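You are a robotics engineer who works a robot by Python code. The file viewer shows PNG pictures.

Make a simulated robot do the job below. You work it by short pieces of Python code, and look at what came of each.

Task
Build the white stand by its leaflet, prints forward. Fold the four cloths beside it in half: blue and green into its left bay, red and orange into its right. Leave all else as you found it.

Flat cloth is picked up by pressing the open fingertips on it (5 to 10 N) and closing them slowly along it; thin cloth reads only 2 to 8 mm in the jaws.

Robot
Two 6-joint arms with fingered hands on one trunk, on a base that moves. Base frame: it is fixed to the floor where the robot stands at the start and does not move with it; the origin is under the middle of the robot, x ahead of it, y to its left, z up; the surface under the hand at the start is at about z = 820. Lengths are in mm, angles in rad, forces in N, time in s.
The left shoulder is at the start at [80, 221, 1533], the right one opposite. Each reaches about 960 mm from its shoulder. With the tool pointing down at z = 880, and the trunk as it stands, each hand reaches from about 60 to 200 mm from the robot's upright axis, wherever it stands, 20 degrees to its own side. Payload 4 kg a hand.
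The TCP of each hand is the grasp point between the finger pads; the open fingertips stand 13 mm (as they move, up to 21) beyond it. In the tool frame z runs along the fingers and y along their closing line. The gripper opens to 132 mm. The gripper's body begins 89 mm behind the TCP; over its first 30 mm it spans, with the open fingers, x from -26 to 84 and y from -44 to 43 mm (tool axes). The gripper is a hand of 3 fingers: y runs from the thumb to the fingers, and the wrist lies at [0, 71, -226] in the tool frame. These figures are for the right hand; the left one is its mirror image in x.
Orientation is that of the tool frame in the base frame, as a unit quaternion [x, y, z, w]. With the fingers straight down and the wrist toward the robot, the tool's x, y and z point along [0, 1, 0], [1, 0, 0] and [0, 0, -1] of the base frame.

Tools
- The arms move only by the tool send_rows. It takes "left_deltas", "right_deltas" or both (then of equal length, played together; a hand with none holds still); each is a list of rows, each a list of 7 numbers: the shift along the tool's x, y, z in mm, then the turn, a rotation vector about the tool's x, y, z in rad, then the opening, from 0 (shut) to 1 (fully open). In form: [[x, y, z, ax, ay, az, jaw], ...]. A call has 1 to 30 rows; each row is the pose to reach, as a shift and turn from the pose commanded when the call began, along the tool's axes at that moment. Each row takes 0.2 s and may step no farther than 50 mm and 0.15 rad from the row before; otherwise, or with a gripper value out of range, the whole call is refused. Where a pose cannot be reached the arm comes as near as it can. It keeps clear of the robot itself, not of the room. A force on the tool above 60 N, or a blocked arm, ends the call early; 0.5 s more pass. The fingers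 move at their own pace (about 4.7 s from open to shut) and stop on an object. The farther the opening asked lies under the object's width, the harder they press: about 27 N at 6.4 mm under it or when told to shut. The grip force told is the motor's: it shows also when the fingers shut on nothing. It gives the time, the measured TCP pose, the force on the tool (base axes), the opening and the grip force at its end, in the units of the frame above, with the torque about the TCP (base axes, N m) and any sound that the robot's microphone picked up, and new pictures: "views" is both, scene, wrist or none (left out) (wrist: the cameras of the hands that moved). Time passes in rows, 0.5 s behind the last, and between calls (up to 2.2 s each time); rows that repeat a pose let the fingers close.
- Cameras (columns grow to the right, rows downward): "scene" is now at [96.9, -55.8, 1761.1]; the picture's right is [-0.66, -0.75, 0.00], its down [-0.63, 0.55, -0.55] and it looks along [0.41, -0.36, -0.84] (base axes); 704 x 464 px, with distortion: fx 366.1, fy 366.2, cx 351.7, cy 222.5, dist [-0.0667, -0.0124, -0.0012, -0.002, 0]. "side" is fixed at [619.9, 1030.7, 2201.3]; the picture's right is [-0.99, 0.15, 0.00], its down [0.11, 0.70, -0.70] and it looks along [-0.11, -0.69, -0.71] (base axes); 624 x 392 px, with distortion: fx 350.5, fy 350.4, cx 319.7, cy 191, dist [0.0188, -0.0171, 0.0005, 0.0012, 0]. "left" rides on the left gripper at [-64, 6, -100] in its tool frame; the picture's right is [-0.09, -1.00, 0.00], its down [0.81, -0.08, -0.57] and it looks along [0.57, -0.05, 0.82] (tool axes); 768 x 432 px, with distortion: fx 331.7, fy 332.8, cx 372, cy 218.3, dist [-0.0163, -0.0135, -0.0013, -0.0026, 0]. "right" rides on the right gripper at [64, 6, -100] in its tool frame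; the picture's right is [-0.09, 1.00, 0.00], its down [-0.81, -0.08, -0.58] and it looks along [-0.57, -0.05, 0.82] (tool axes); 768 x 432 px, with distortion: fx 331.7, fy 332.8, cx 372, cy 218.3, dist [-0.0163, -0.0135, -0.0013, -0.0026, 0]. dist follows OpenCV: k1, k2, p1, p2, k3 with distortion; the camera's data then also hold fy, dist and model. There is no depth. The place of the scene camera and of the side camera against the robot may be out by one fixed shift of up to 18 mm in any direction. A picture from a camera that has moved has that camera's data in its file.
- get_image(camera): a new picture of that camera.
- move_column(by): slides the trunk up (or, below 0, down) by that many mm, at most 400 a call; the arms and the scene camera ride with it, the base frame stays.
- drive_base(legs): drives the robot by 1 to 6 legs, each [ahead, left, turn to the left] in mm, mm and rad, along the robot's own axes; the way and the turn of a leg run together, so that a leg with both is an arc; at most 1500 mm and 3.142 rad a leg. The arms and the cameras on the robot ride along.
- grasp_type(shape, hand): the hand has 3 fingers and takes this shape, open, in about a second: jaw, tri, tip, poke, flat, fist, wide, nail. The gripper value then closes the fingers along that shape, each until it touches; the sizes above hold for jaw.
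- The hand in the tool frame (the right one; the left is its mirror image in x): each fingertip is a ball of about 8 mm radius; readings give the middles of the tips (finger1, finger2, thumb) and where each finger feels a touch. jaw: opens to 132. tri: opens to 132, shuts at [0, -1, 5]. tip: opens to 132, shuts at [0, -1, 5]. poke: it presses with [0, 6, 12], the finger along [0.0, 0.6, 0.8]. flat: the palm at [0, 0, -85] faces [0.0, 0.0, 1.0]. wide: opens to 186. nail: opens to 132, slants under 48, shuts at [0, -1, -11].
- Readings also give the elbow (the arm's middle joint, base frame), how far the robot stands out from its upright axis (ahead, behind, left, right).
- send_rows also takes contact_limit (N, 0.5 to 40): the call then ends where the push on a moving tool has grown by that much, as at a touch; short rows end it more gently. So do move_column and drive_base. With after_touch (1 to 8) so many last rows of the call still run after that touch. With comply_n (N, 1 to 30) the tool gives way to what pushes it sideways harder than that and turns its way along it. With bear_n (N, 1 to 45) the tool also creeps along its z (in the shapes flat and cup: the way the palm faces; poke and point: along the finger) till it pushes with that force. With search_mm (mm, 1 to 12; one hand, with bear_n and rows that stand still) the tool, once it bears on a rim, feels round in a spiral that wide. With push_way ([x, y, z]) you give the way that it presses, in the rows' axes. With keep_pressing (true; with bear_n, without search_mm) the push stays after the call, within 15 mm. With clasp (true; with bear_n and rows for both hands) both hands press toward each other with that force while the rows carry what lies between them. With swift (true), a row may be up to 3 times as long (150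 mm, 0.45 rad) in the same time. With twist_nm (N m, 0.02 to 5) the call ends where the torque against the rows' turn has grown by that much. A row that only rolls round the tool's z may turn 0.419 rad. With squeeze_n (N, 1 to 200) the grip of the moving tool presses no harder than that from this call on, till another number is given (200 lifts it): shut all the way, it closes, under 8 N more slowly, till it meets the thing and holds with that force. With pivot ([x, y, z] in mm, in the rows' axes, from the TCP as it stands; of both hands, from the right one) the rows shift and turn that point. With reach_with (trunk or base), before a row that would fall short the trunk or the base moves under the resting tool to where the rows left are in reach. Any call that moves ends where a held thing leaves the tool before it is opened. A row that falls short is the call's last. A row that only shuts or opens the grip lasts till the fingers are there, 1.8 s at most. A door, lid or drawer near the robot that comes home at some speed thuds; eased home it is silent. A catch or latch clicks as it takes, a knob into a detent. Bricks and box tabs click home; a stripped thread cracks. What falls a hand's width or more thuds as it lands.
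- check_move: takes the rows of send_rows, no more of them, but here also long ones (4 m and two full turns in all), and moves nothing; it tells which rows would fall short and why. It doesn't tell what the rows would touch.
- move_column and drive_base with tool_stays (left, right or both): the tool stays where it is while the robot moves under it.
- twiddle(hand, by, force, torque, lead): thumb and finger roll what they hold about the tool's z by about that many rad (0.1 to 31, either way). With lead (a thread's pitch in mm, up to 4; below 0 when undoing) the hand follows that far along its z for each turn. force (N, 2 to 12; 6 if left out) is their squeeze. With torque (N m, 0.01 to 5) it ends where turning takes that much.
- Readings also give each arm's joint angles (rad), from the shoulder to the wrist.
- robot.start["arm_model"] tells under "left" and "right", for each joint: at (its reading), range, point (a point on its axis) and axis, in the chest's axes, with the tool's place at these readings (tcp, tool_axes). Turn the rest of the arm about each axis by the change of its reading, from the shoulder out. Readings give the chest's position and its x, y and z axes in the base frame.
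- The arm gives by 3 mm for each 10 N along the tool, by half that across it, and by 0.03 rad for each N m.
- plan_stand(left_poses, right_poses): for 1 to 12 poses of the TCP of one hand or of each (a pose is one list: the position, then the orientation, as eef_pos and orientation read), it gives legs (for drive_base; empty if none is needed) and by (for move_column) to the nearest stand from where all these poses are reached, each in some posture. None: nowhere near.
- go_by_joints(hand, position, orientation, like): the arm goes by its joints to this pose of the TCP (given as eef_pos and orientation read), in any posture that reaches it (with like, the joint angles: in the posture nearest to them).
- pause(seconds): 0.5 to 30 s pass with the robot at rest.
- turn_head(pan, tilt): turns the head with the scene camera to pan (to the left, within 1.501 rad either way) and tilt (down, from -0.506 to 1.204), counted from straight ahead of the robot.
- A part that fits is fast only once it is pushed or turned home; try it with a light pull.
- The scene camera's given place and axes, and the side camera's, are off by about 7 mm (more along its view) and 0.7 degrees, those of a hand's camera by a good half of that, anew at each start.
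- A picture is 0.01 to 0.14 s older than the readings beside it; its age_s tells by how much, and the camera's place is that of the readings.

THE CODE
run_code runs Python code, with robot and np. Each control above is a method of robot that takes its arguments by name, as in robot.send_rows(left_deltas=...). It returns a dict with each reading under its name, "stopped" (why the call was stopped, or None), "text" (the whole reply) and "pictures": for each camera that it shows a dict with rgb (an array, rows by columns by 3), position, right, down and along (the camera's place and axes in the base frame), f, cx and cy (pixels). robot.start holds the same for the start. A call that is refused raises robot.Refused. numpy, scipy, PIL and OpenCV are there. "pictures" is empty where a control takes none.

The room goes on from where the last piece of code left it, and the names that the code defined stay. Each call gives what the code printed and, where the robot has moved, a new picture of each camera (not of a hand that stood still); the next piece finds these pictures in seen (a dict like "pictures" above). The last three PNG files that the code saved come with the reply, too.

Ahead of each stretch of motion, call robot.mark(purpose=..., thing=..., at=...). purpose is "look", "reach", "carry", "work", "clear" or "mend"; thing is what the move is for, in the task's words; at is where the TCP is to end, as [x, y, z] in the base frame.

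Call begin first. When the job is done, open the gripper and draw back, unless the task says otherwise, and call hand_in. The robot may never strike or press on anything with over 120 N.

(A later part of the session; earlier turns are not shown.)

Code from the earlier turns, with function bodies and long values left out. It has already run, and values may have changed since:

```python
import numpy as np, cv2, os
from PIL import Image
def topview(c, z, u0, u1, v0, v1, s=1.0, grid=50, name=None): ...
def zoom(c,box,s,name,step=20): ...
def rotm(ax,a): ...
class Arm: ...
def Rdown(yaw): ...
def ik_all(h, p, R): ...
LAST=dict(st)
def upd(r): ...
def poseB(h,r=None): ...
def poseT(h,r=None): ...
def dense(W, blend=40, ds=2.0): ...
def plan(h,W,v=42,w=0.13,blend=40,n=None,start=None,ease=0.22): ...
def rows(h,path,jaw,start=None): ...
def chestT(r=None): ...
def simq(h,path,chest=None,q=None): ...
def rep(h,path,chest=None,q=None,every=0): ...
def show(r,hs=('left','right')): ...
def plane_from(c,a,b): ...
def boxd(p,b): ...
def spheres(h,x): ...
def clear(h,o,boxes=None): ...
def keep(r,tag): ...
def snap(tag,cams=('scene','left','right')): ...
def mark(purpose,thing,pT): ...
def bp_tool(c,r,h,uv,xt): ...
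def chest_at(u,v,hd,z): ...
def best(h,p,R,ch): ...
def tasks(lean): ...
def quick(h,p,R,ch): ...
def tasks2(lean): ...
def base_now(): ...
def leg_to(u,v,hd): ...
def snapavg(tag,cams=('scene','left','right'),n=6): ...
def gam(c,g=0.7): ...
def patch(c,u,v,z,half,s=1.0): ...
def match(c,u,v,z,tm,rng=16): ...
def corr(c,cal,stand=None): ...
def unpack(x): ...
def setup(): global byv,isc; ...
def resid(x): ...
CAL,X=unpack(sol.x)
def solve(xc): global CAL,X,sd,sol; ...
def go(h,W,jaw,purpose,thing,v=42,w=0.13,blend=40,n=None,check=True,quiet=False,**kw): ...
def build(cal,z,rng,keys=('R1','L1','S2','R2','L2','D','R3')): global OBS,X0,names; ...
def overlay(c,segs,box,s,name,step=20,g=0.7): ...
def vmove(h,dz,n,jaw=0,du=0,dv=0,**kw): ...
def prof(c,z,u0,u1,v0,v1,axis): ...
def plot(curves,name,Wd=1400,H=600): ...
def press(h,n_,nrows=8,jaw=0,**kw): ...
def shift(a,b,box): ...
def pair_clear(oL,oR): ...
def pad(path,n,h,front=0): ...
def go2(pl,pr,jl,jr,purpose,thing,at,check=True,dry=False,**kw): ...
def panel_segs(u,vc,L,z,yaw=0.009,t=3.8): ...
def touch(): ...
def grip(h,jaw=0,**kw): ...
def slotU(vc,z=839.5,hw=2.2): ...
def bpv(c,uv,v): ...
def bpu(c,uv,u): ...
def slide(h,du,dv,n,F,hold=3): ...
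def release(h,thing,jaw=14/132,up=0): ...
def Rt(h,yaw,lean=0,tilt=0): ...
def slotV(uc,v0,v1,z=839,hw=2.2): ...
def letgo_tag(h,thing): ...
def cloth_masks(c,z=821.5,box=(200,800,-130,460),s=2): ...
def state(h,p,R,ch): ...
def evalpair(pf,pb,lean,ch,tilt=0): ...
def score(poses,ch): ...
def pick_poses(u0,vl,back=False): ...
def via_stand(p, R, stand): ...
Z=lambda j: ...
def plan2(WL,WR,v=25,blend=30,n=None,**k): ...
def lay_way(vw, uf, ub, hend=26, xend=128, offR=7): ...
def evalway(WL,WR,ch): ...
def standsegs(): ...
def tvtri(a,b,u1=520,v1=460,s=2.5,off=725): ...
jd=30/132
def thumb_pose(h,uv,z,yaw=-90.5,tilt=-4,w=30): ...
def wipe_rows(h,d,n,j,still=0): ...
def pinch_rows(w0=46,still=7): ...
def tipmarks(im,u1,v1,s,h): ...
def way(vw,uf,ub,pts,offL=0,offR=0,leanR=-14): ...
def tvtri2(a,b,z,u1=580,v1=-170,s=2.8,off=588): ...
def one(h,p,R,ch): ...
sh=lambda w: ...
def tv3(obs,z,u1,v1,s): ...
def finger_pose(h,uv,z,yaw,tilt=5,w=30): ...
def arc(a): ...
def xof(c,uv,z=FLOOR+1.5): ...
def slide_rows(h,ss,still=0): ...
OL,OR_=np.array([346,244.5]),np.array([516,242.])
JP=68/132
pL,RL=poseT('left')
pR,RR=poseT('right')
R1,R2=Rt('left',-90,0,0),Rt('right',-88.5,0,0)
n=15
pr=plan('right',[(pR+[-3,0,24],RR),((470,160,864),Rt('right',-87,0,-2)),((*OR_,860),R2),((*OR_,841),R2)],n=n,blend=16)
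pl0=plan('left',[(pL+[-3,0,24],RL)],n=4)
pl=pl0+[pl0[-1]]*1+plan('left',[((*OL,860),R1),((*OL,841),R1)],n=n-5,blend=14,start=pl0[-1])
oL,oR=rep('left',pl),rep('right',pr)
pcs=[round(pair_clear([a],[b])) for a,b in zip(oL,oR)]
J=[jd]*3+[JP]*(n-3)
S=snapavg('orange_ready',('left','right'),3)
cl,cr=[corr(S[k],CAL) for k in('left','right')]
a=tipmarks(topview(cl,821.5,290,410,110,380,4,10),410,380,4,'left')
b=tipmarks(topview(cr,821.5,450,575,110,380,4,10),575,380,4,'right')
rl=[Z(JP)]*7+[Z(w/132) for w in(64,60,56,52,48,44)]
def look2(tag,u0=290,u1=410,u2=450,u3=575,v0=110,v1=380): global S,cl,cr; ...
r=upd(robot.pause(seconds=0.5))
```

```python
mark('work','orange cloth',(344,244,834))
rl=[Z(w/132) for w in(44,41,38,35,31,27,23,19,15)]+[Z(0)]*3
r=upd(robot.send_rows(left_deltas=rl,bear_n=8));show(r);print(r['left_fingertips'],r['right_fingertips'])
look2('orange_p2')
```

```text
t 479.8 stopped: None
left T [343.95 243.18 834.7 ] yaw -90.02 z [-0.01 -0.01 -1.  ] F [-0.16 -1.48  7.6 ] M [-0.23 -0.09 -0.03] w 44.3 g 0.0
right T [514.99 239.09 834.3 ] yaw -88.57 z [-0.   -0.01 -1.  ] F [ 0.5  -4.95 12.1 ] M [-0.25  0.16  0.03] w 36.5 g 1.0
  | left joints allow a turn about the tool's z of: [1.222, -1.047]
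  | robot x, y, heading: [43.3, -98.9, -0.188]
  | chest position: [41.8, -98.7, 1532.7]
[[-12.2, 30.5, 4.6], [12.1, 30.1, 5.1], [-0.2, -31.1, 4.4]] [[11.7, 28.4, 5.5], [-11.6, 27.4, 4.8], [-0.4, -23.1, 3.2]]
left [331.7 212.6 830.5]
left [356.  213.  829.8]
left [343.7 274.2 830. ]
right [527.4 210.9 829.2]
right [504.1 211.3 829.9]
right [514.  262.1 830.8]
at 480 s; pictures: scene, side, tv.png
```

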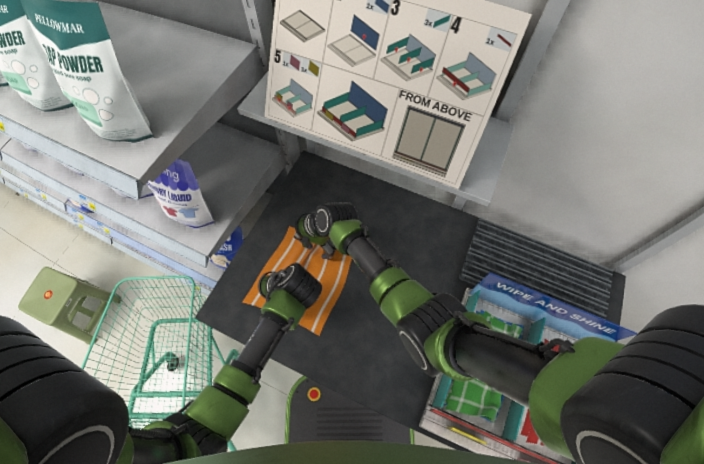

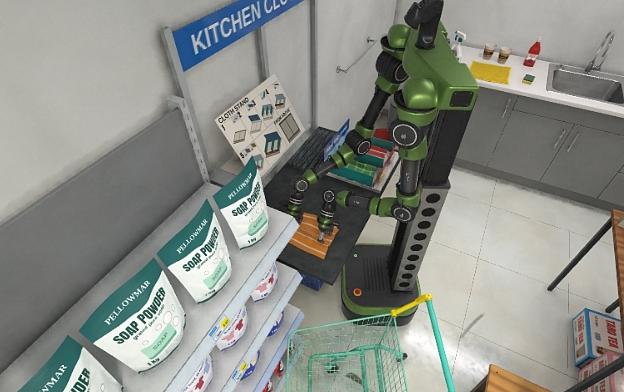

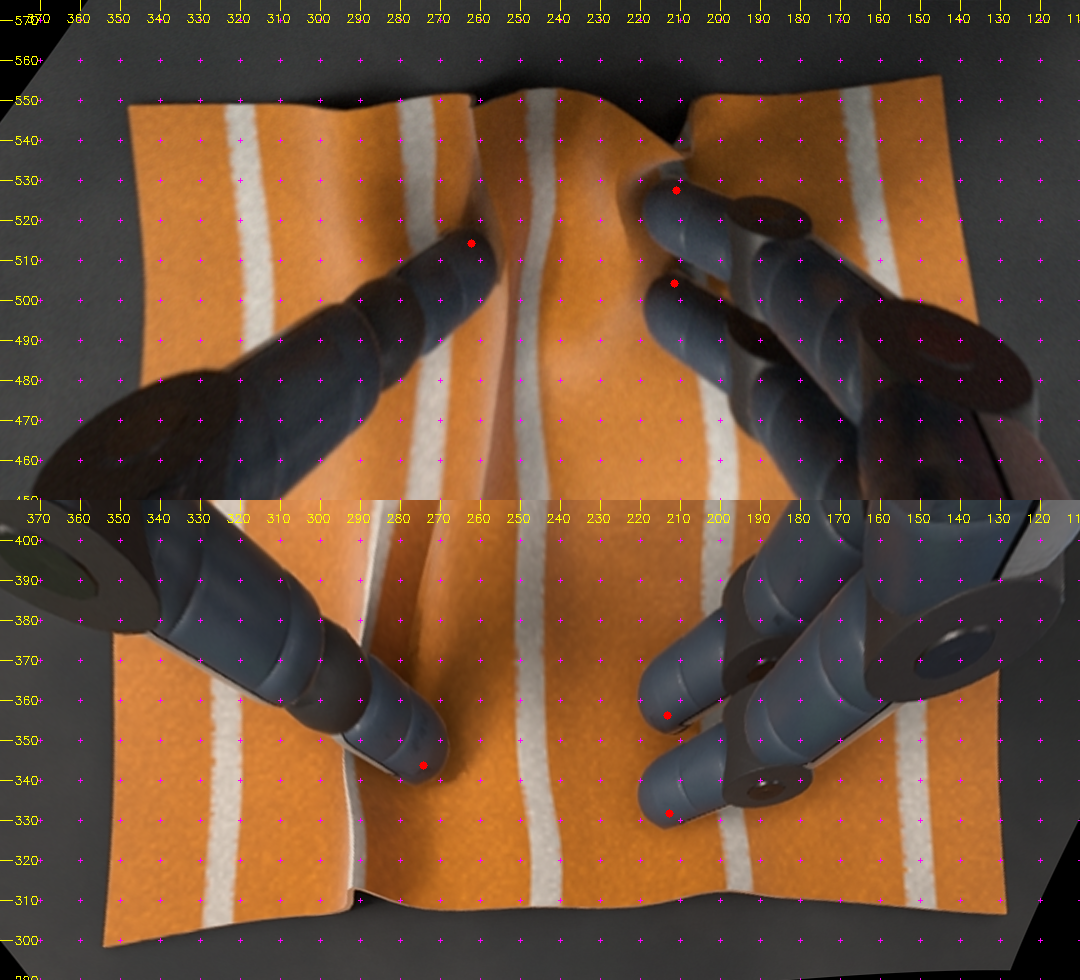

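```python
print(r['text']);print(rl[:3],rl[-1])
```

```text
clock: 479.8
left_eef_pos: [421.2, -5.3, 834.7]
left_orientation: [0.951, -0.309, -0.005, 0.003]
left_ft_force: [-1.0, -1.1, 7.6]
left_mean force: [-0.34, -0.65, 8.03]
left_ft_torque: [-0.24, 0.06, -0.03]
left_gripper_width: 44.3
left_grip_force: 0.0
left_shape: jaw
left_fingertips: [[-12.2, 30.5, 4.6], [12.1, 30.1, 5.1], [-0.2, -31.1, 4.4]]
left_joint angles: [-0.454, -0.246, 0.0, 1.635, -0.695, -1.445, -1.447]
left_elbow: [119.0, 136.0, 1160.0]
right_eef_pos: [557.2, -109.1, 834.3]
right_orientation: [0.955, -0.297, -0.003, 0.006]
right_ft_force: [-2.5, -4.3, 12.1]
right_mean force: [-2.55, -4.12, 12.08]
right_ft_torque: [-0.11, 0.28, 0.03]
right_gripper_width: 36.5
right_grip_force: 1.0
right_shape: jaw
right_fingertips: [[11.7, 28.4, 5.5], [-11.6, 27.4, 4.8], [-0.4, -23.1, 3.2]]
right_joint angles: [-0.55, 0.309, 0.0, 0.997, 0.534, -0.792, 2.253]
right_elbow: [220.0, -277.0, 1187.0]
left joints allow a turn about the tool's z of: [1.222, -1.047]
trunk travel left (down, up): [-785.0, 55.0]
robot x, y, heading: [43.3, -98.9, -0.188]
stands out: [590.0, 290.0, 320.0, 320.0]
chest position: [41.8, -98.7, 1532.7]
chest axes: [[0.9822, -0.1881, 0.0001], [0.1881, 0.9822, 0.0005], [-0.0002, -0.0005, 1.0]]
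head pan, tilt: [0.0, 1.1]
[[0, 0, 0, 0, 0, 0, 0.3333333333333333], [0, 0, 0, 0, 0, 0, 0.3106060606060606], [0, 0, 0, 0, 0, 0, 0.2878787878787879]] [0, 0, 0, 0, 0, 0, 0.0]
at 480 s; pictures: none, as the robot has not moved
```

```python
r=upd(robot.send_rows(left_deltas=[Z(37/132)]));show(r);print(r['left_fingertips'],r['right_fingertips'])
```

```text
t 486.1 stopped: None
left T [344.23 243.13 834.8 ] yaw -90.02 z [-0.01 -0.01 -1.  ] F [-0.72 -0.03  0.5 ] M [-0.01 -0.08 -0.03] w 44.8 g 0.1
right T [515.01 239.23 834.3 ] yaw -88.57 z [-0.   -0.01 -1.  ] F [ 0.28 -5.48 12.8 ] M [-0.28  0.17  0.03] w 36.7 g 0.8
  | left joints allow a turn about the tool's z of: [1.222, -1.047]
  | robot x, y, heading: [43.3, -98.9, -0.188]
  | chest position: [42.2, -98.4, 1532.7]
[[-12.2, 30.5, 4.6], [12.1, 30.1, 5.1], [-0.2, -31.1, 4.4]] [[11.7, 28.4, 5.5], [-11.6, 27.4, 4.8], [-0.4, -23.1, 3.2]]
at 486 s; pictures: scene, side
```

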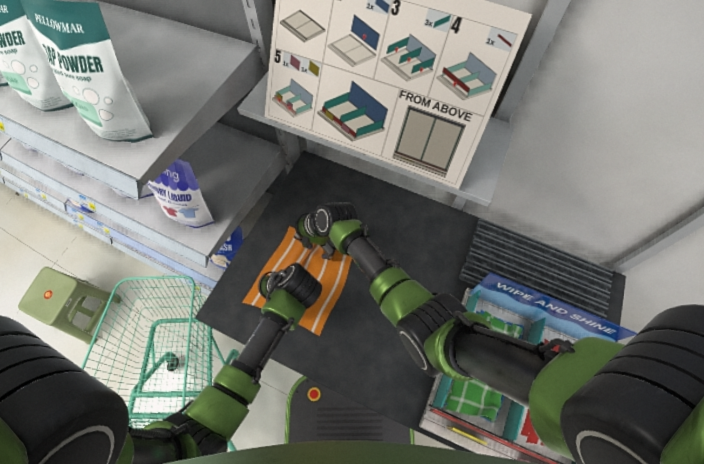

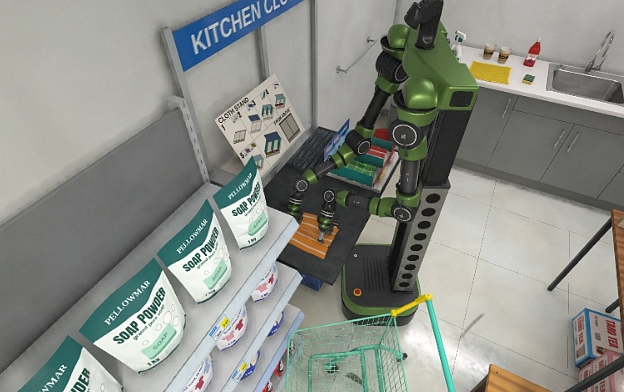

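```python
print(r['text'])
mark('mend','orange cloth',(344,243,843))
r=upd(robot.send_rows(left_deltas=[[0,0,-4,0,0,0,44/132],[0,0,-8,0,0,0,44/132],[0,0,-8.5,0,0,0,39/132]]));show(r);print(r['left_fingertips'],r['right_fingertips'])
```

```text
clock: 486.1
left_eef_pos: [421.4, -5.5, 834.8]
left_orientation: [0.951, -0.309, -0.005, 0.003]
left_ft_force: [-0.6, 0.4, 0.5]
left_mean force: [-0.34, 0.73, 1.06]
left_ft_torque: [-0.05, -0.06, -0.03]
left_gripper_width: 44.8
left_grip_force: 0.1
left_shape: jaw
left_fingertips: [[-12.2, 30.5, 4.6], [12.1, 30.1, 5.1], [-0.2, -31.1, 4.4]]
left_joint angles: [-0.456, -0.246, 0.0, 1.637, -0.695, -1.447, -1.447]
left_elbow: [119.0, 137.0, 1160.0]
right_eef_pos: [557.3, -109.0, 834.3]
right_orientation: [0.955, -0.297, -0.003, 0.006]
right_ft_force: [-3.0, -4.6, 12.8]
right_mean force: [-3.04, -4.45, 12.84]
right_ft_torque: [-0.13, 0.3, 0.03]
right_gripper_width: 36.7
right_grip_force: 0.8
right_shape: jaw
right_fingertips: [[11.7, 28.4, 5.5], [-11.6, 27.4, 4.8], [-0.4, -23.1, 3.2]]
right_joint angles: [-0.548, 0.309, 0.0, 0.998, 0.532, -0.792, 2.253]
right_elbow: [219.0, -277.0, 1187.0]
left joints allow a turn about the tool's z of: [1.222, -1.047]
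trunk travel left (down, up): [-785.0, 55.0]
robot x, y, heading: [43.3, -98.9, -0.188]
stands out: [590.0, 290.0, 320.0, 320.0]
chest position: [42.2, -98.4, 1532.7]
chest axes: [[0.9822, -0.1881, -0.0002], [0.1881, 0.9822, 0.0003], [0.0001, -0.0003, 1.0]]
head pan, tilt: [0.0, 1.1]
t 487.8 stopped: None
left T [343.42 243.91 840.  ] yaw -90.02 z [-0.01 -0.01 -1.  ] F [-0.72 -0.03 -0.5 ] M [ 0.01 -0.1  -0.03] w 37.8 g 0.0
right T [515.01 239.23 834.2 ] yaw -88.57 z [-0.   -0.01 -1.  ] F [-0.24 -5.12 12.9 ] M [-0.35  0.12  0.02] w 36.7 g 0.3
  | left joints allow a turn about the tool's z of: [1.222, -1.047]
  | robot x, y, heading: [43.3, -98.9, -0.188]
  | chest position: [42.3, -98.4, 1532.7]
[[-11.8, 27.4, 4.9], [12.1, 27.2, 5.3], [-0.3, -28.5, 3.3]] [[11.7, 28.4, 5.5], [-11.6, 27.4, 4.8], [-0.4, -23.1, 3.2]]
at 488 s; pictures: scene, left, side
```

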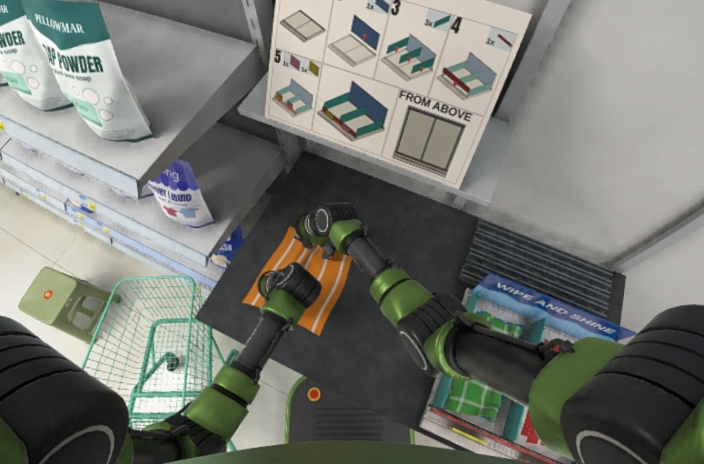

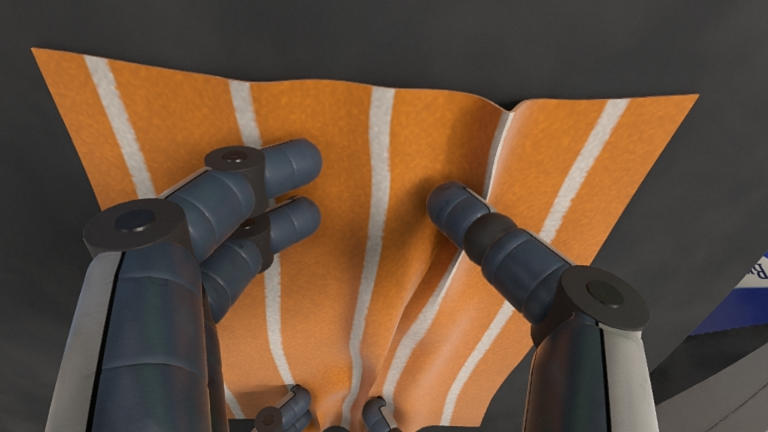

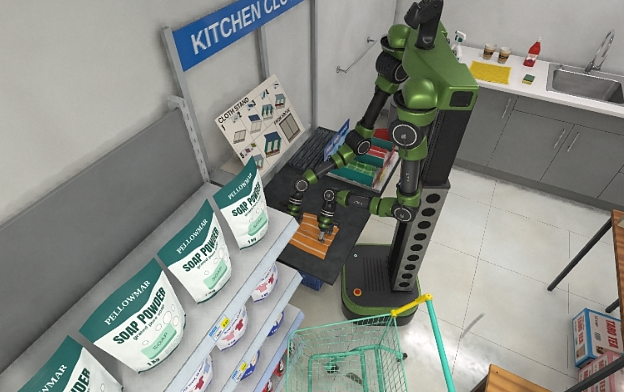

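```python
pR,RR=poseT('right');R2=Rt('right',-88.5,0,0)
mark('mend','orange cloth',(514,244,841))
path=[(pR+[0,0,6],RR),(pR+[0,1,14],R2),(np.array([514.5,242,851]),R2),(np.array([514.5,244,851]),R2),(np.array([514.5,244.5,848]),R2),(np.array([514.5,244.5,846]),R2)]
r=upd(robot.send_rows(right_deltas=rows('right',path,np.array([37,37,25,25,25,25])/132)));show(r);print(r['right_fingertips'])
look2('orange_p3')
```

```text
t 489.4 stopped: None
left T [343.61 244.66 839.7 ] yaw -90.02 z [-0.01 -0.01 -1.  ] F [-0.6   0.31 -0.2 ] M [-0.04 -0.08  0.  ] w 38.3 g 0.0
right T [513.22 245.09 841.1 ] yaw -88.57 z [-0.  0. -1.] F [0.82 0.23 0.  ] M [-0.03  0.14  0.04] w 24.3 g 0.1
  | right joints allow a turn about the tool's z of: [0.349, -1.222]
  | robot x, y, heading: [43.3, -98.9, -0.188]
  | chest position: [44.4, -97.7, 1532.6]
[[12.3, 21.8, 6.2], [-12.5, 20.6, 5.4], [-0.1, -20.5, 4.2]]
left [331.8 217.2 835.2]
left [355.5 217.2 835.2]
left [343.3 273.1 836.1]
right [526.1 223.6 834.8]
right [501.2 224.2 835.6]
right [512.6 265.6 837. ]
at 490 s; pictures: scene, right, side, tv.png
```

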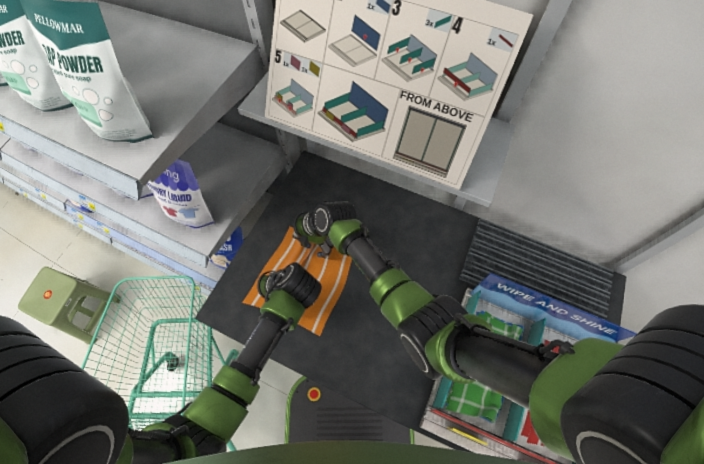

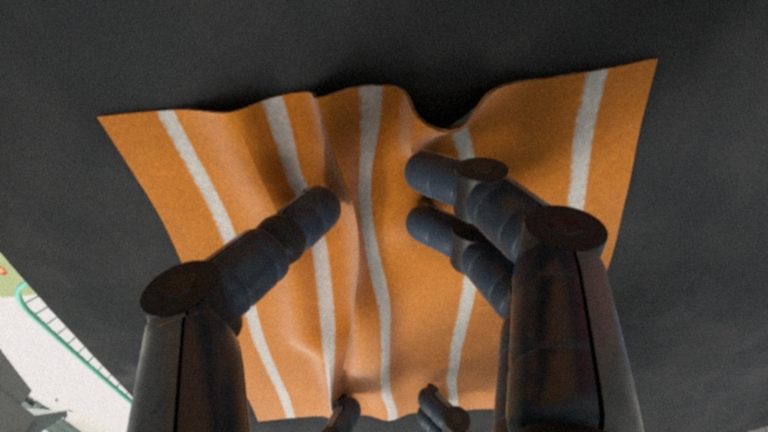

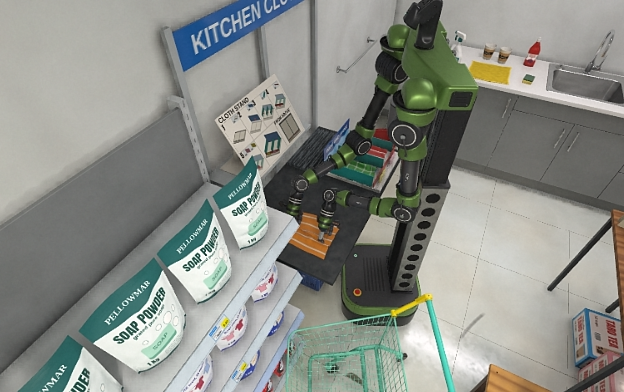

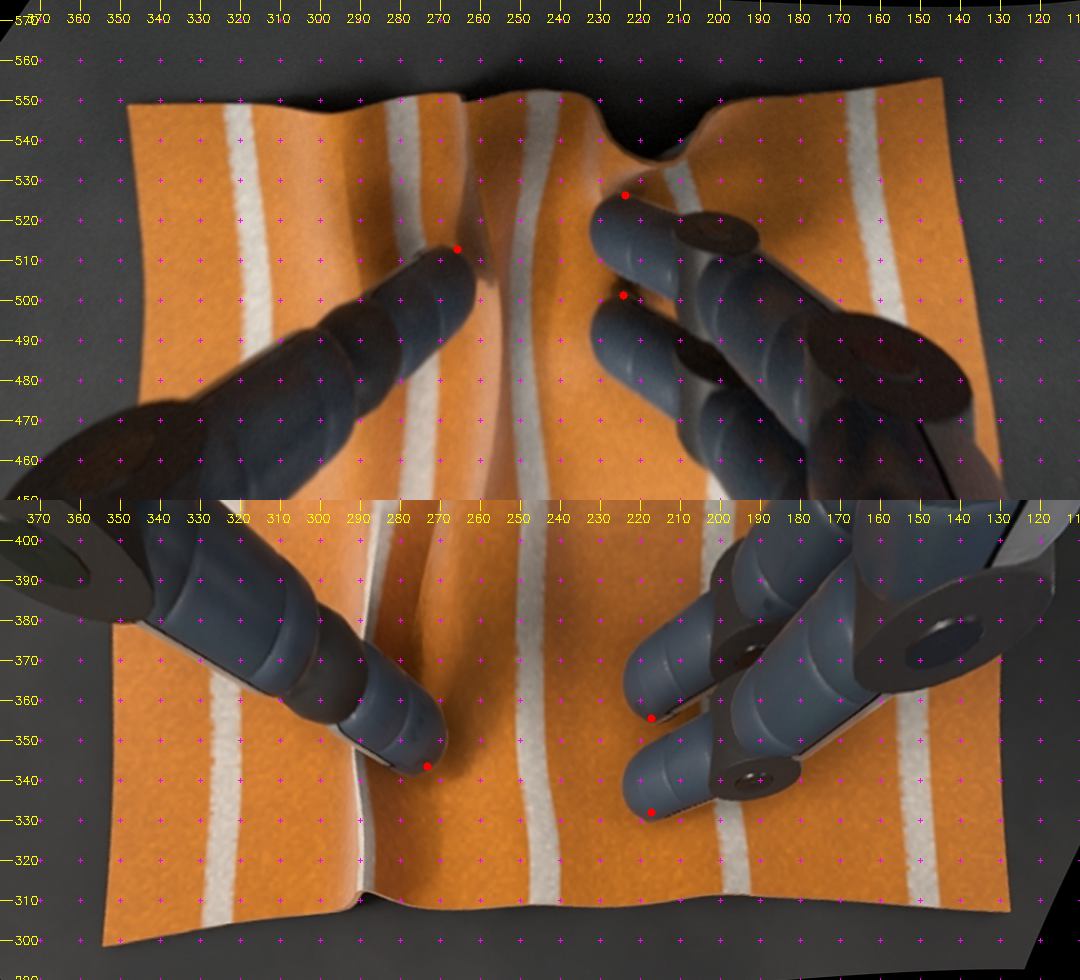

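```python
mark('work','orange cloth',(513,245,834))
rr=[Z(25/132)]*8+[Z(w/132) for w in(21.5,18,14.5)]+[Z(0)]*3
r=upd(robot.send_rows(right_deltas=rr,bear_n=8));show(r);print(r['right_fingertips'])
look2('orange_p4');zoom(gam(cr,0.7),(240,70,540,432),2.8,'z2.png',0);
```

```text
t 494.1 stopped: None
left T [343.31 244.57 839.7 ] yaw -90.02 z [-0.01 -0.01 -1.  ] F [-0.12  0.16 -0.3 ] M [-0.   -0.01 -0.01] w 38.3 g 0.1
right T [513.94 246.48 835.4 ] yaw -88.46 z [-0.    0.01 -1.  ] F [0.1 0.2 7.6] M [-0.01  0.14  0.06] w 0.0 g 26.8
  | right joints allow a turn about the tool's z of: [0.349, -1.047]
  | robot x, y, heading: [43.3, -98.9, -0.188]
  | chest position: [43.5, -97.7, 1532.6]
[[11.5, 5.0, 4.2], [-12.1, 7.2, 5.2], [-0.6, -4.2, 3.0]]
left [331.5 217.1 835.2]
left [355.2 217.1 835.2]
left [343.  273.  836.1]
right [525.6 241.8 831.2]
right [502.  239.  830.1]
right [513.2 250.7 832.4]
at 494 s; pictures: scene, right, side, tv.png, z2.png
```

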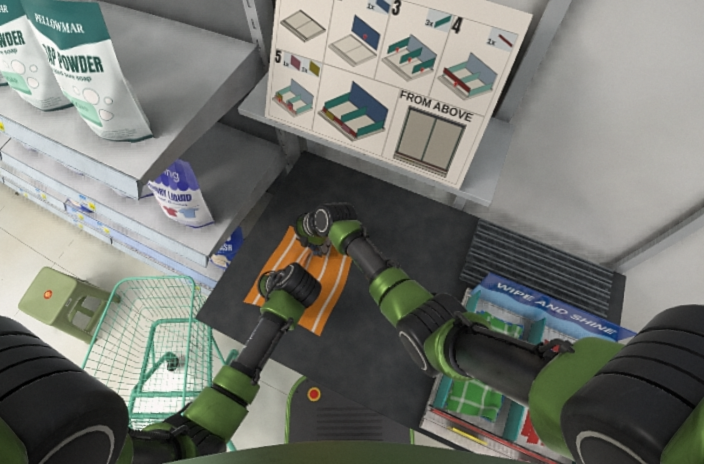

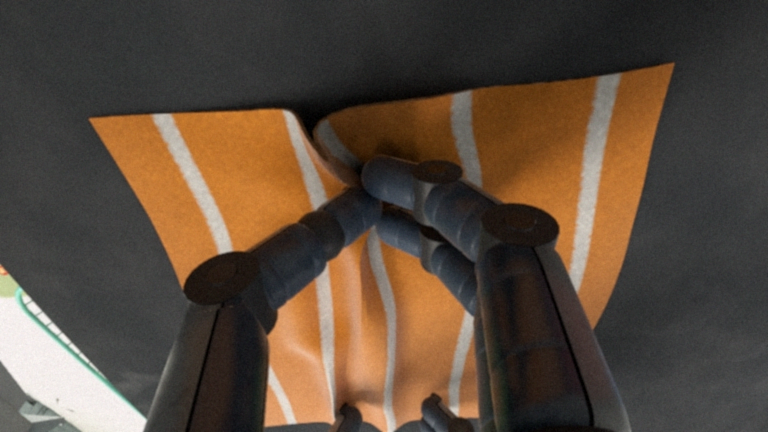

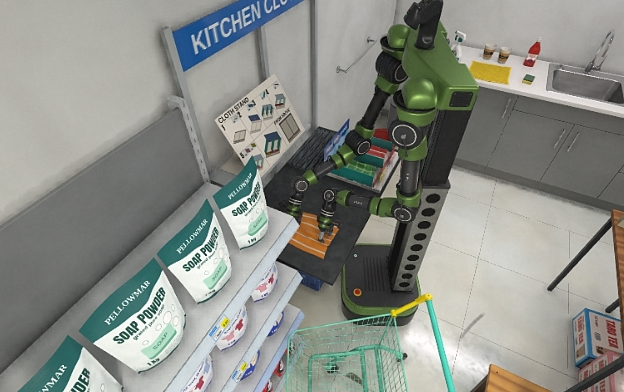

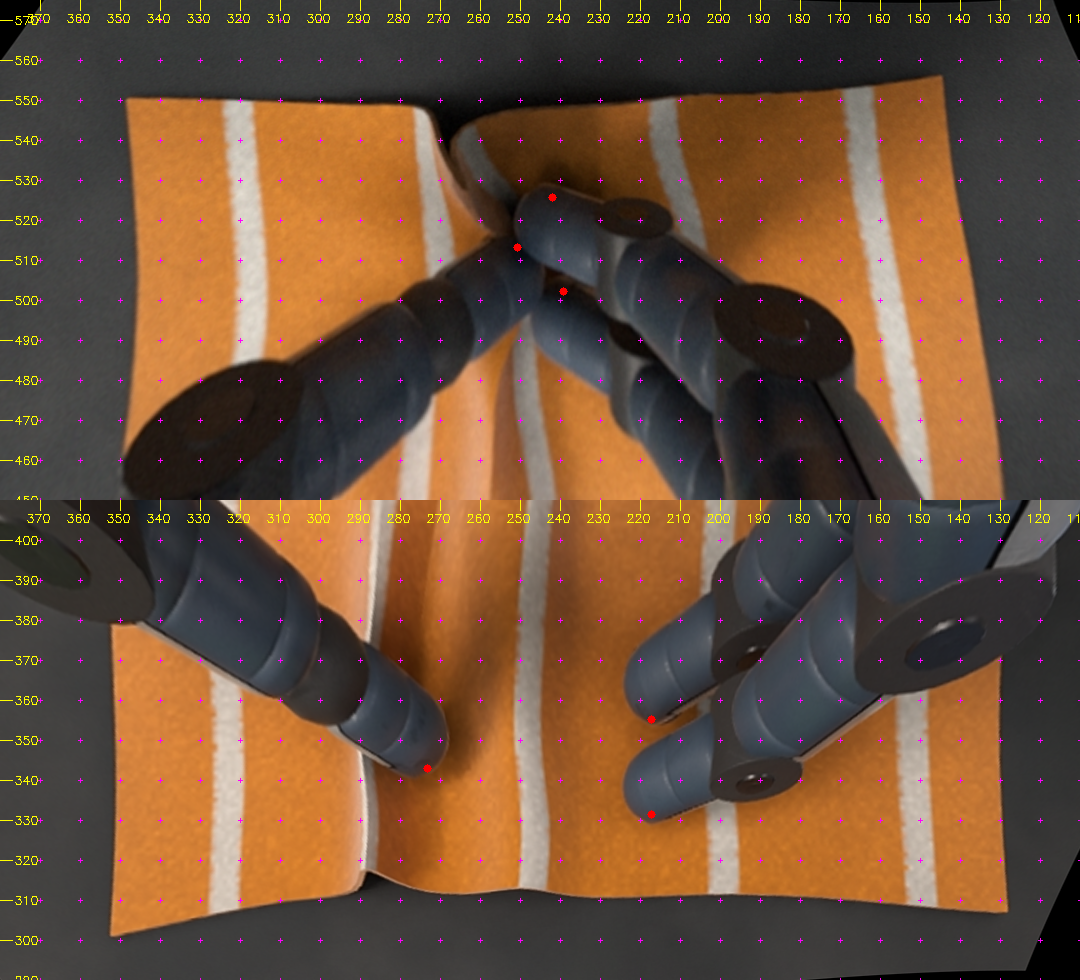

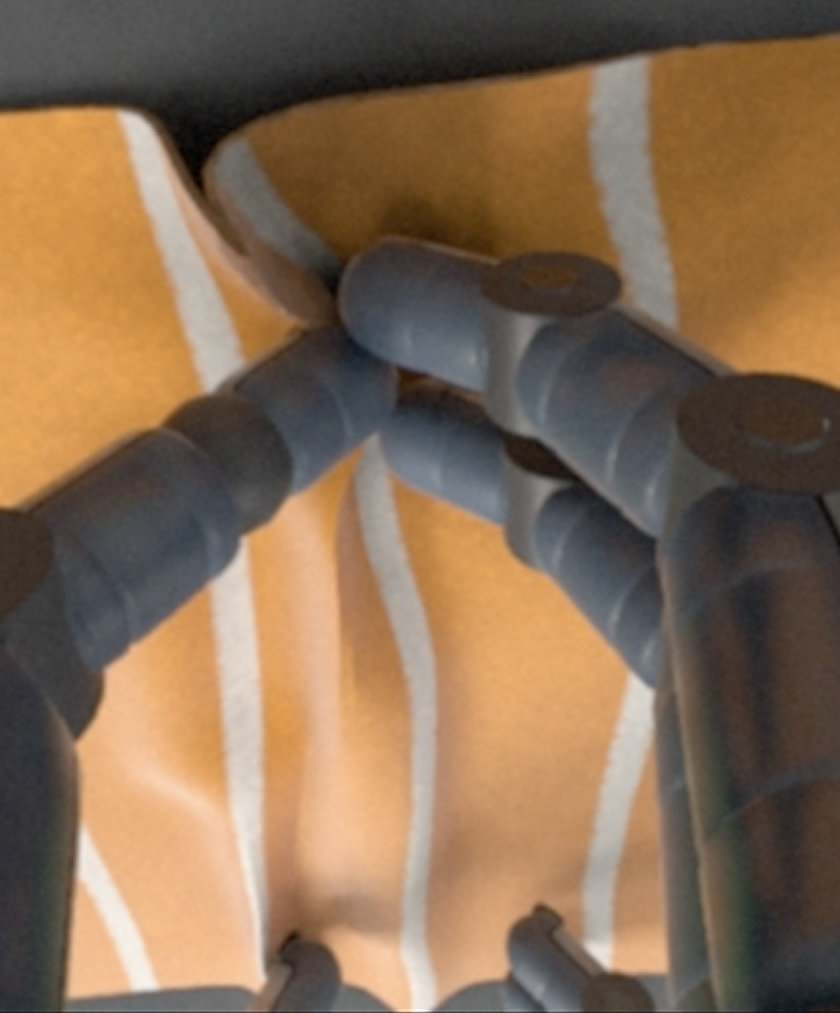

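```python
import inspect
print(LAST.keys())
show(LAST) if False else None
```

```text
dict_keys(['stopped', 'text', 'clock', 'left_eef_pos', 'left_orientation', 'left_ft_force', 'left_ft_torque', 'left_gripper_width', 'left_grip_force', 'left_shape', 'left_fingertips', 'left_joint angles', 'left_elbow', 'right_eef_pos', 'right_orientation', 'right_ft_force', 'right_ft_torque', 'right_gripper_width', 'right_grip_force', 'right_shape', 'right_fingertips', 'right_joint angles', 'right_elbow', 'trunk travel left (down, up)', 'robot x, y, heading', 'stands out', 'chest position', 'chest axes', 'head pan, tilt', 'pictures', 'arm_model', "left joints allow a turn about the tool's z of", "right joints allow a turn about the tool's z of", 'right_touch', 'stopped in row 5 (right hand)', 'left_mean force', 'right_mean force', 'stopped in row 4 (right hand)', 'stopped in row 10 (right hand)', 'left_touch', 'stopped in row 8 (left hand)', 'stopped in row 5 (left hand)', 'stopped in row 9 (right hand)'])
at 494 s; pictures: none, as the robot has not moved
```

```python
look2('o_a')
S=snapavg('o_a2',('left','right','scene'),3)
Image.fromarray(S['right']['rgb']).resize((1536,864),Image.LANCZOS).save('r.png')
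Image.fromarray(S['left']['rgb']).resize((1536,864),Image.LANCZOS).save('l.png')
show(LAST)
```

```text
left [331.5 217.1 835.2]
left [355.2 217.1 835.2]
left [343.  273.  836.1]
right [525.6 241.8 831.2]
right [502.  239.  830.1]
right [513.2 250.7 832.4]
t 494.1 stopped: None
left T [343.31 244.57 839.7 ] yaw -90.02 z [-0.01 -0.01 -1.  ] F [-0.12  0.16 -0.3 ] M [-0.   -0.01 -0.01] w 38.3 g 0.1
right T [513.94 246.48 835.4 ] yaw -88.46 z [-0.    0.01 -1.  ] F [0.1 0.2 7.6] M [-0.01  0.14  0.06] w 0.0 g 26.8
  | right joints allow a turn about the tool's z of: [0.349, -1.047]
  | robot x, y, heading: [43.3, -98.9, -0.188]
  | chest position: [43.5, -97.7, 1532.6]
at 494 s; pictures: tv.png, r.png, l.png
```

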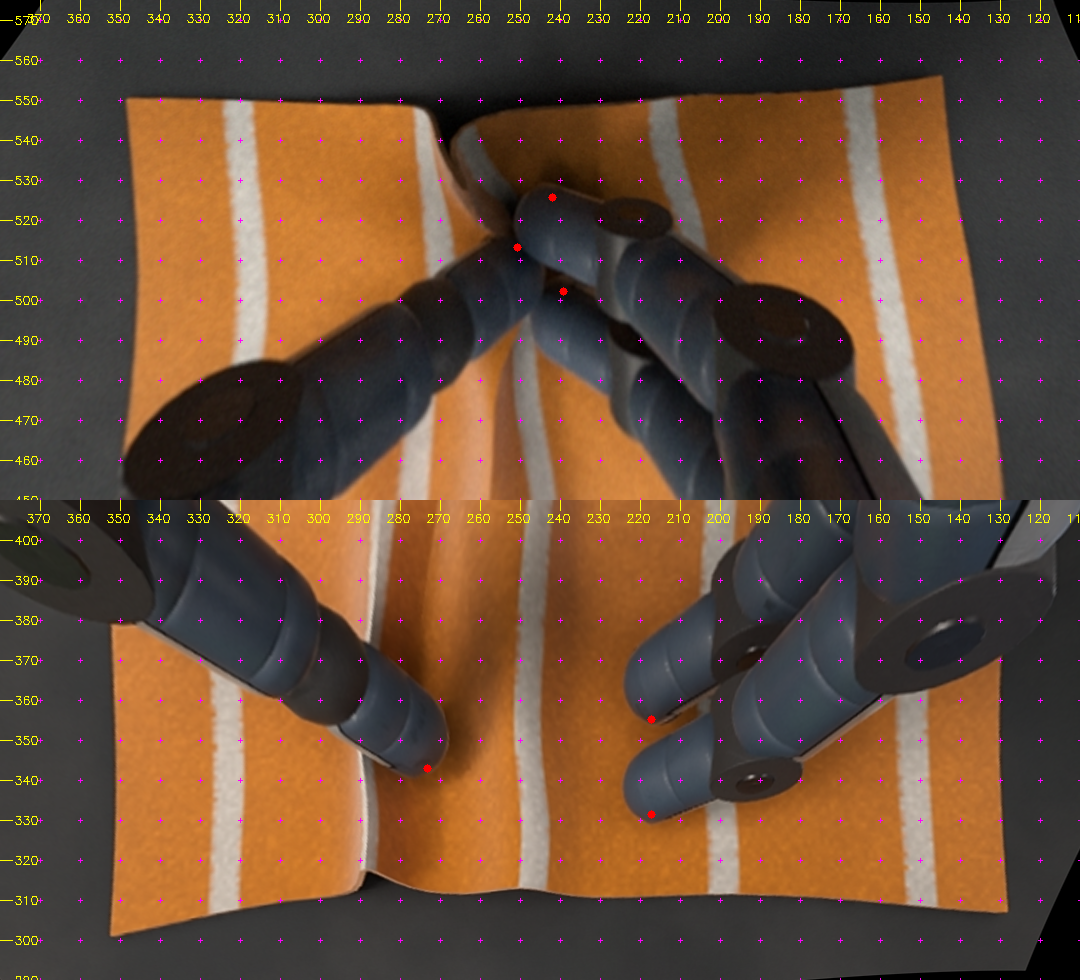

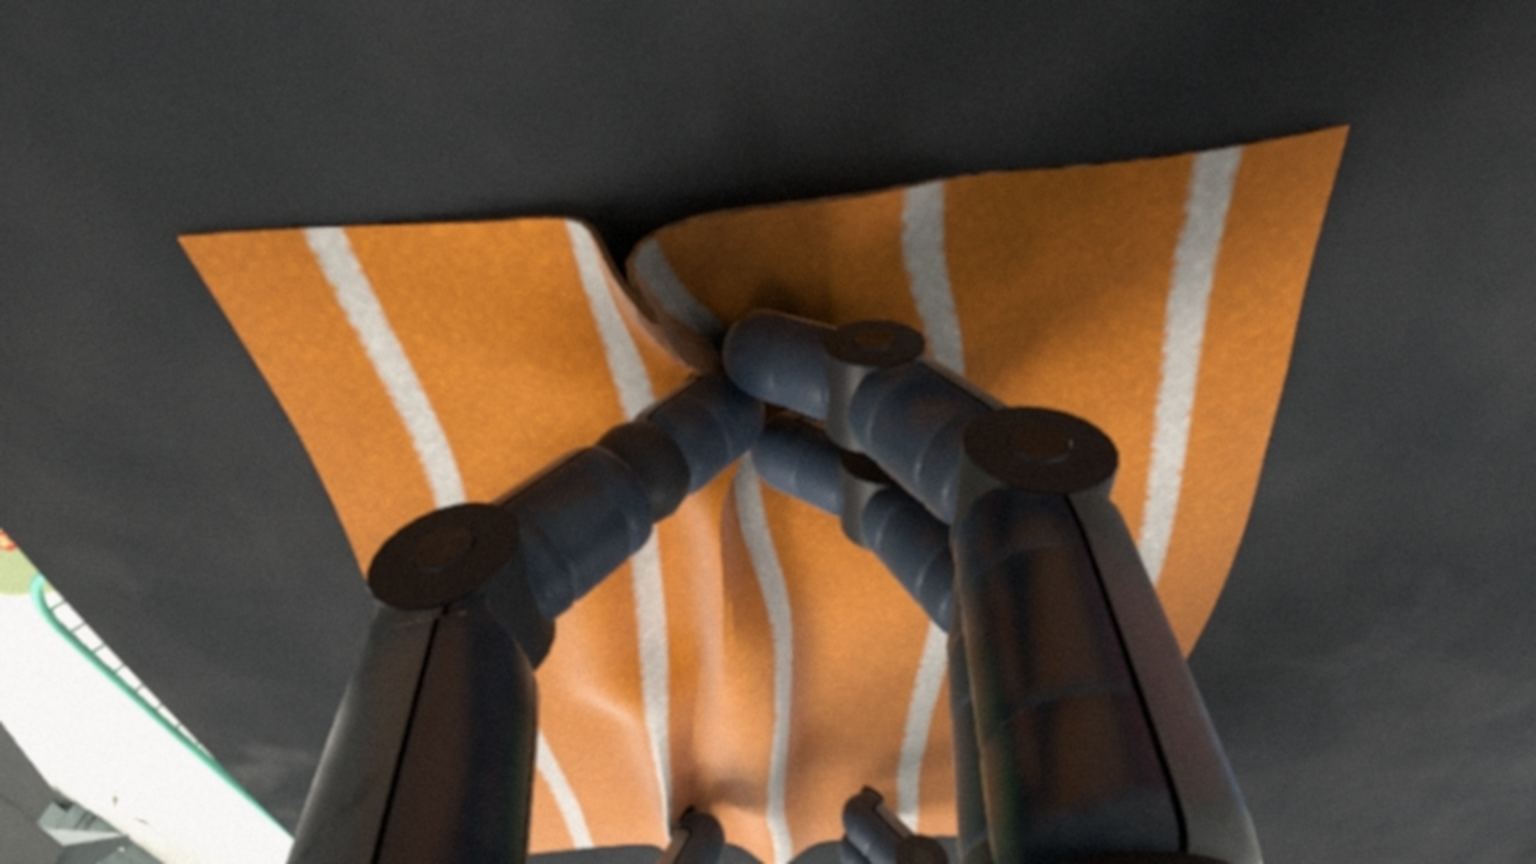

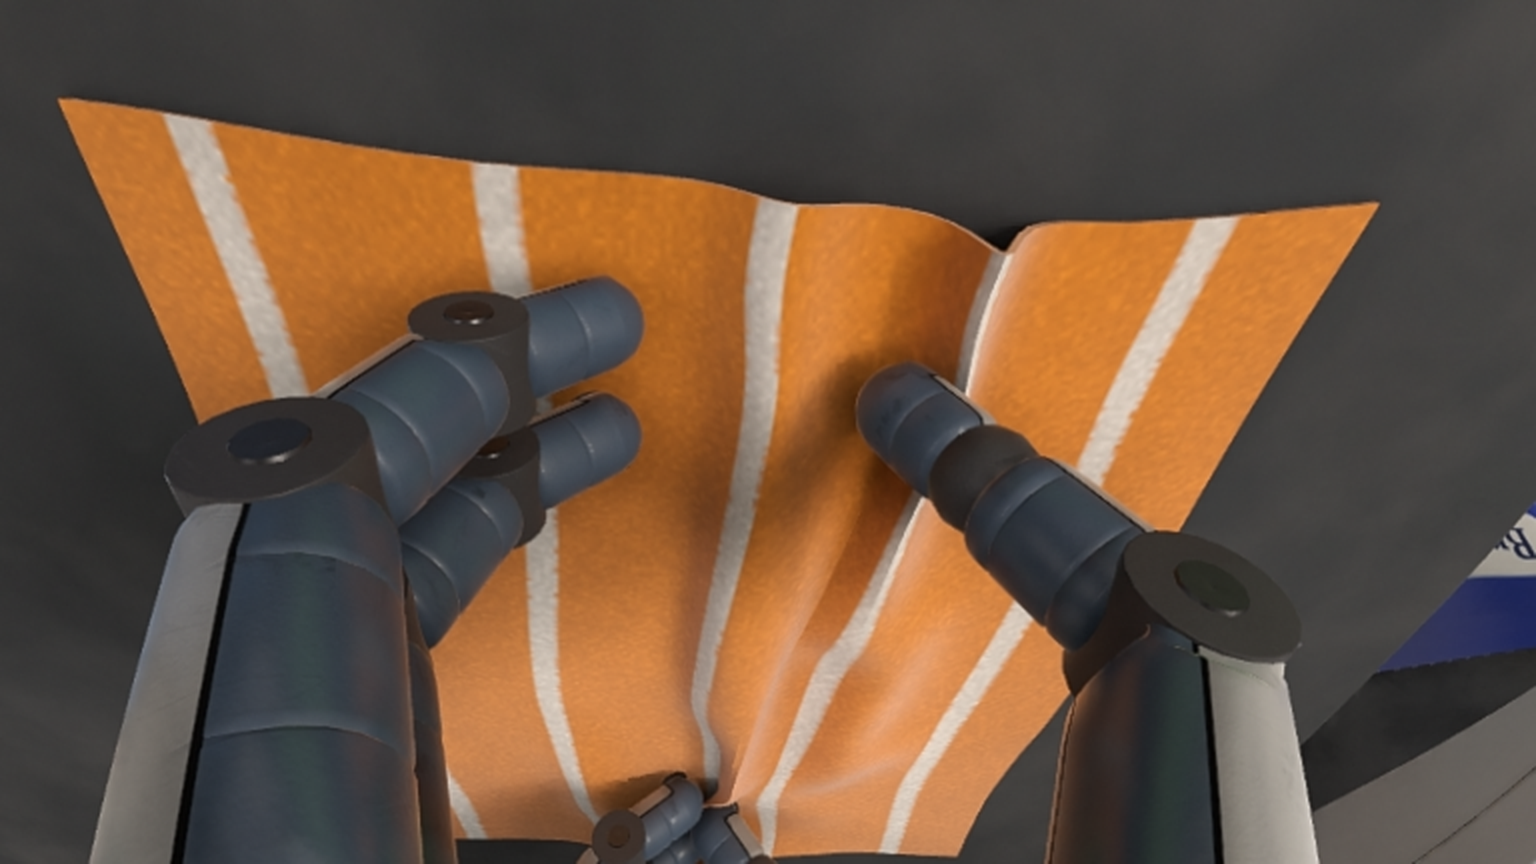

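```python
S=snapavg('o_a3',('left','right'),8)
a=Image.fromarray(S['right']['rgb']).crop((280,90,440,260)).resize((800,850),Image.LANCZOS)
b=Image.fromarray(S['left']['rgb']).crop((280,340,420,432)).resize((980,644),Image.LANCZOS)
def gm(im,g=0.6): 
    x=np.asarray(im).astype(np.float32)/255;return Image.fromarray((255*x**g).astype(np.uint8))
gm(a).save('r.png');gm(b).save('l.png')
print(LAST.get('right_touch'),LAST['right_fingertips'])
```

```text
[None, None, [1.0, -34.5, 14.6]] [[11.5, 5.0, 4.2], [-12.1, 7.2, 5.2], [-0.6, -4.2, 3.0]]
at 494 s; pictures: r.png, l.png
```

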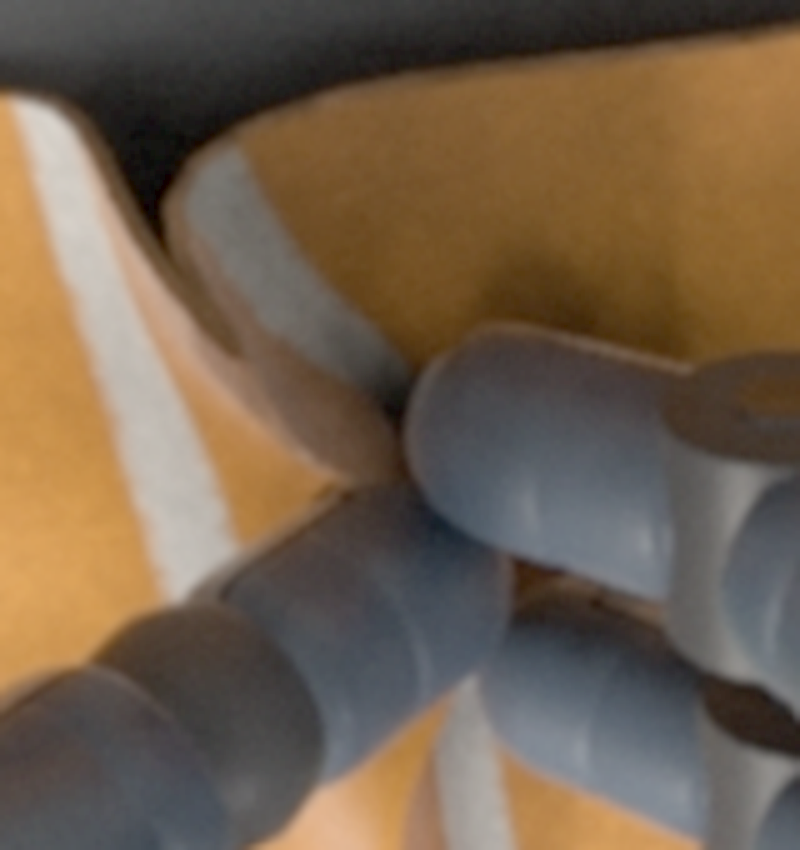

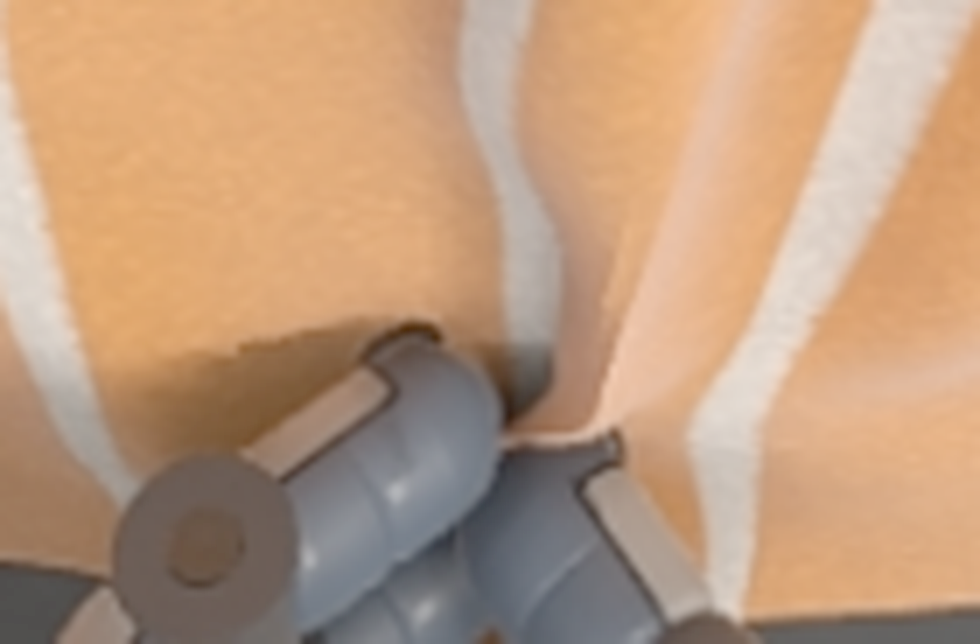

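```python
mark('reach','orange cloth',(343.3,250.5,835))
pl=plan('left',[((343.3,250.3,838.5),Rt('left',-90,0,0))],n=2)
r=upd(robot.send_rows(left_deltas=rows('left',pl,[46/132,46/132])));show(r,('left',))
p,R=poseT('left');print([ (p+R@np.array(t)).round(1) for t in LAST['left_fingertips']])
rw=[Z(46/132)]*7+[Z(w/132) for w in (42,38,34,30,26,22,18,14)]+[Z(0)]*3
r=upd(robot.send_rows(left_deltas=rw,bear_n=8));show(r)
look2('o_b')
S=snapavg('o_b2',('left',),3)
Image.fromarray(S['left']['rgb']).resize((1536,864),Image.LANCZOS).save('l.png')
```

```text
t 495.8 stopped: None
left T [343.75 249.58 839.1 ] yaw -89.55 z [-0.  0. -1.] F [-0.54 -0.27 -0.3 ] M [ 0.06 -0.09 -0.02] w 45.1 g 0.2
  | left joints allow a turn about the tool's z of: [1.222, -1.047]
  | robot x, y, heading: [43.3, -98.9, -0.188]
  | chest position: [43.6, -97.6, 1532.7]
[array([332.1, 218.7, 833.5]), array([356.5, 219.1, 834.6]), array([343.6, 281.6, 834.9])]
t 498.4 stopped: stopped in row 9 (left hand): the held thing left the tool; the commanded pose is now the measured one
left T [344.42 250.19 834.3 ] yaw -89.55 z [-0.  0. -1.] F [-1.31  2.14  7.5 ] M [-0.03 -0.03 -0.08] w 36.7 g 0.1
right T [513.55 246.69 835.7 ] yaw -88.46 z [-0.    0.01 -1.  ] F [ 0.9  -0.21  0.2 ] M [0.05 0.16 0.07] w 0.0 g 27.1
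  | left joints allow a turn about the tool's z of: [1.222, -1.222]
  | robot x, y, heading: [43.3, -98.9, -0.188]
  | chest position: [43.7, -97.7, 1532.5]
  | stopped in row 9 (left hand): the held thing left the tool; the commanded pose is now the measured one
left [332.9 225.  830.5]
left [356.2 225.1 830.9]
left [344.4 277.2 830.7]
right [525.6 243.7 832.3]
right [501.9 242.5 832.5]
right [513.3 245.6 836.3]
at 499 s; pictures: scene, left, side, tv.png, l.png
```

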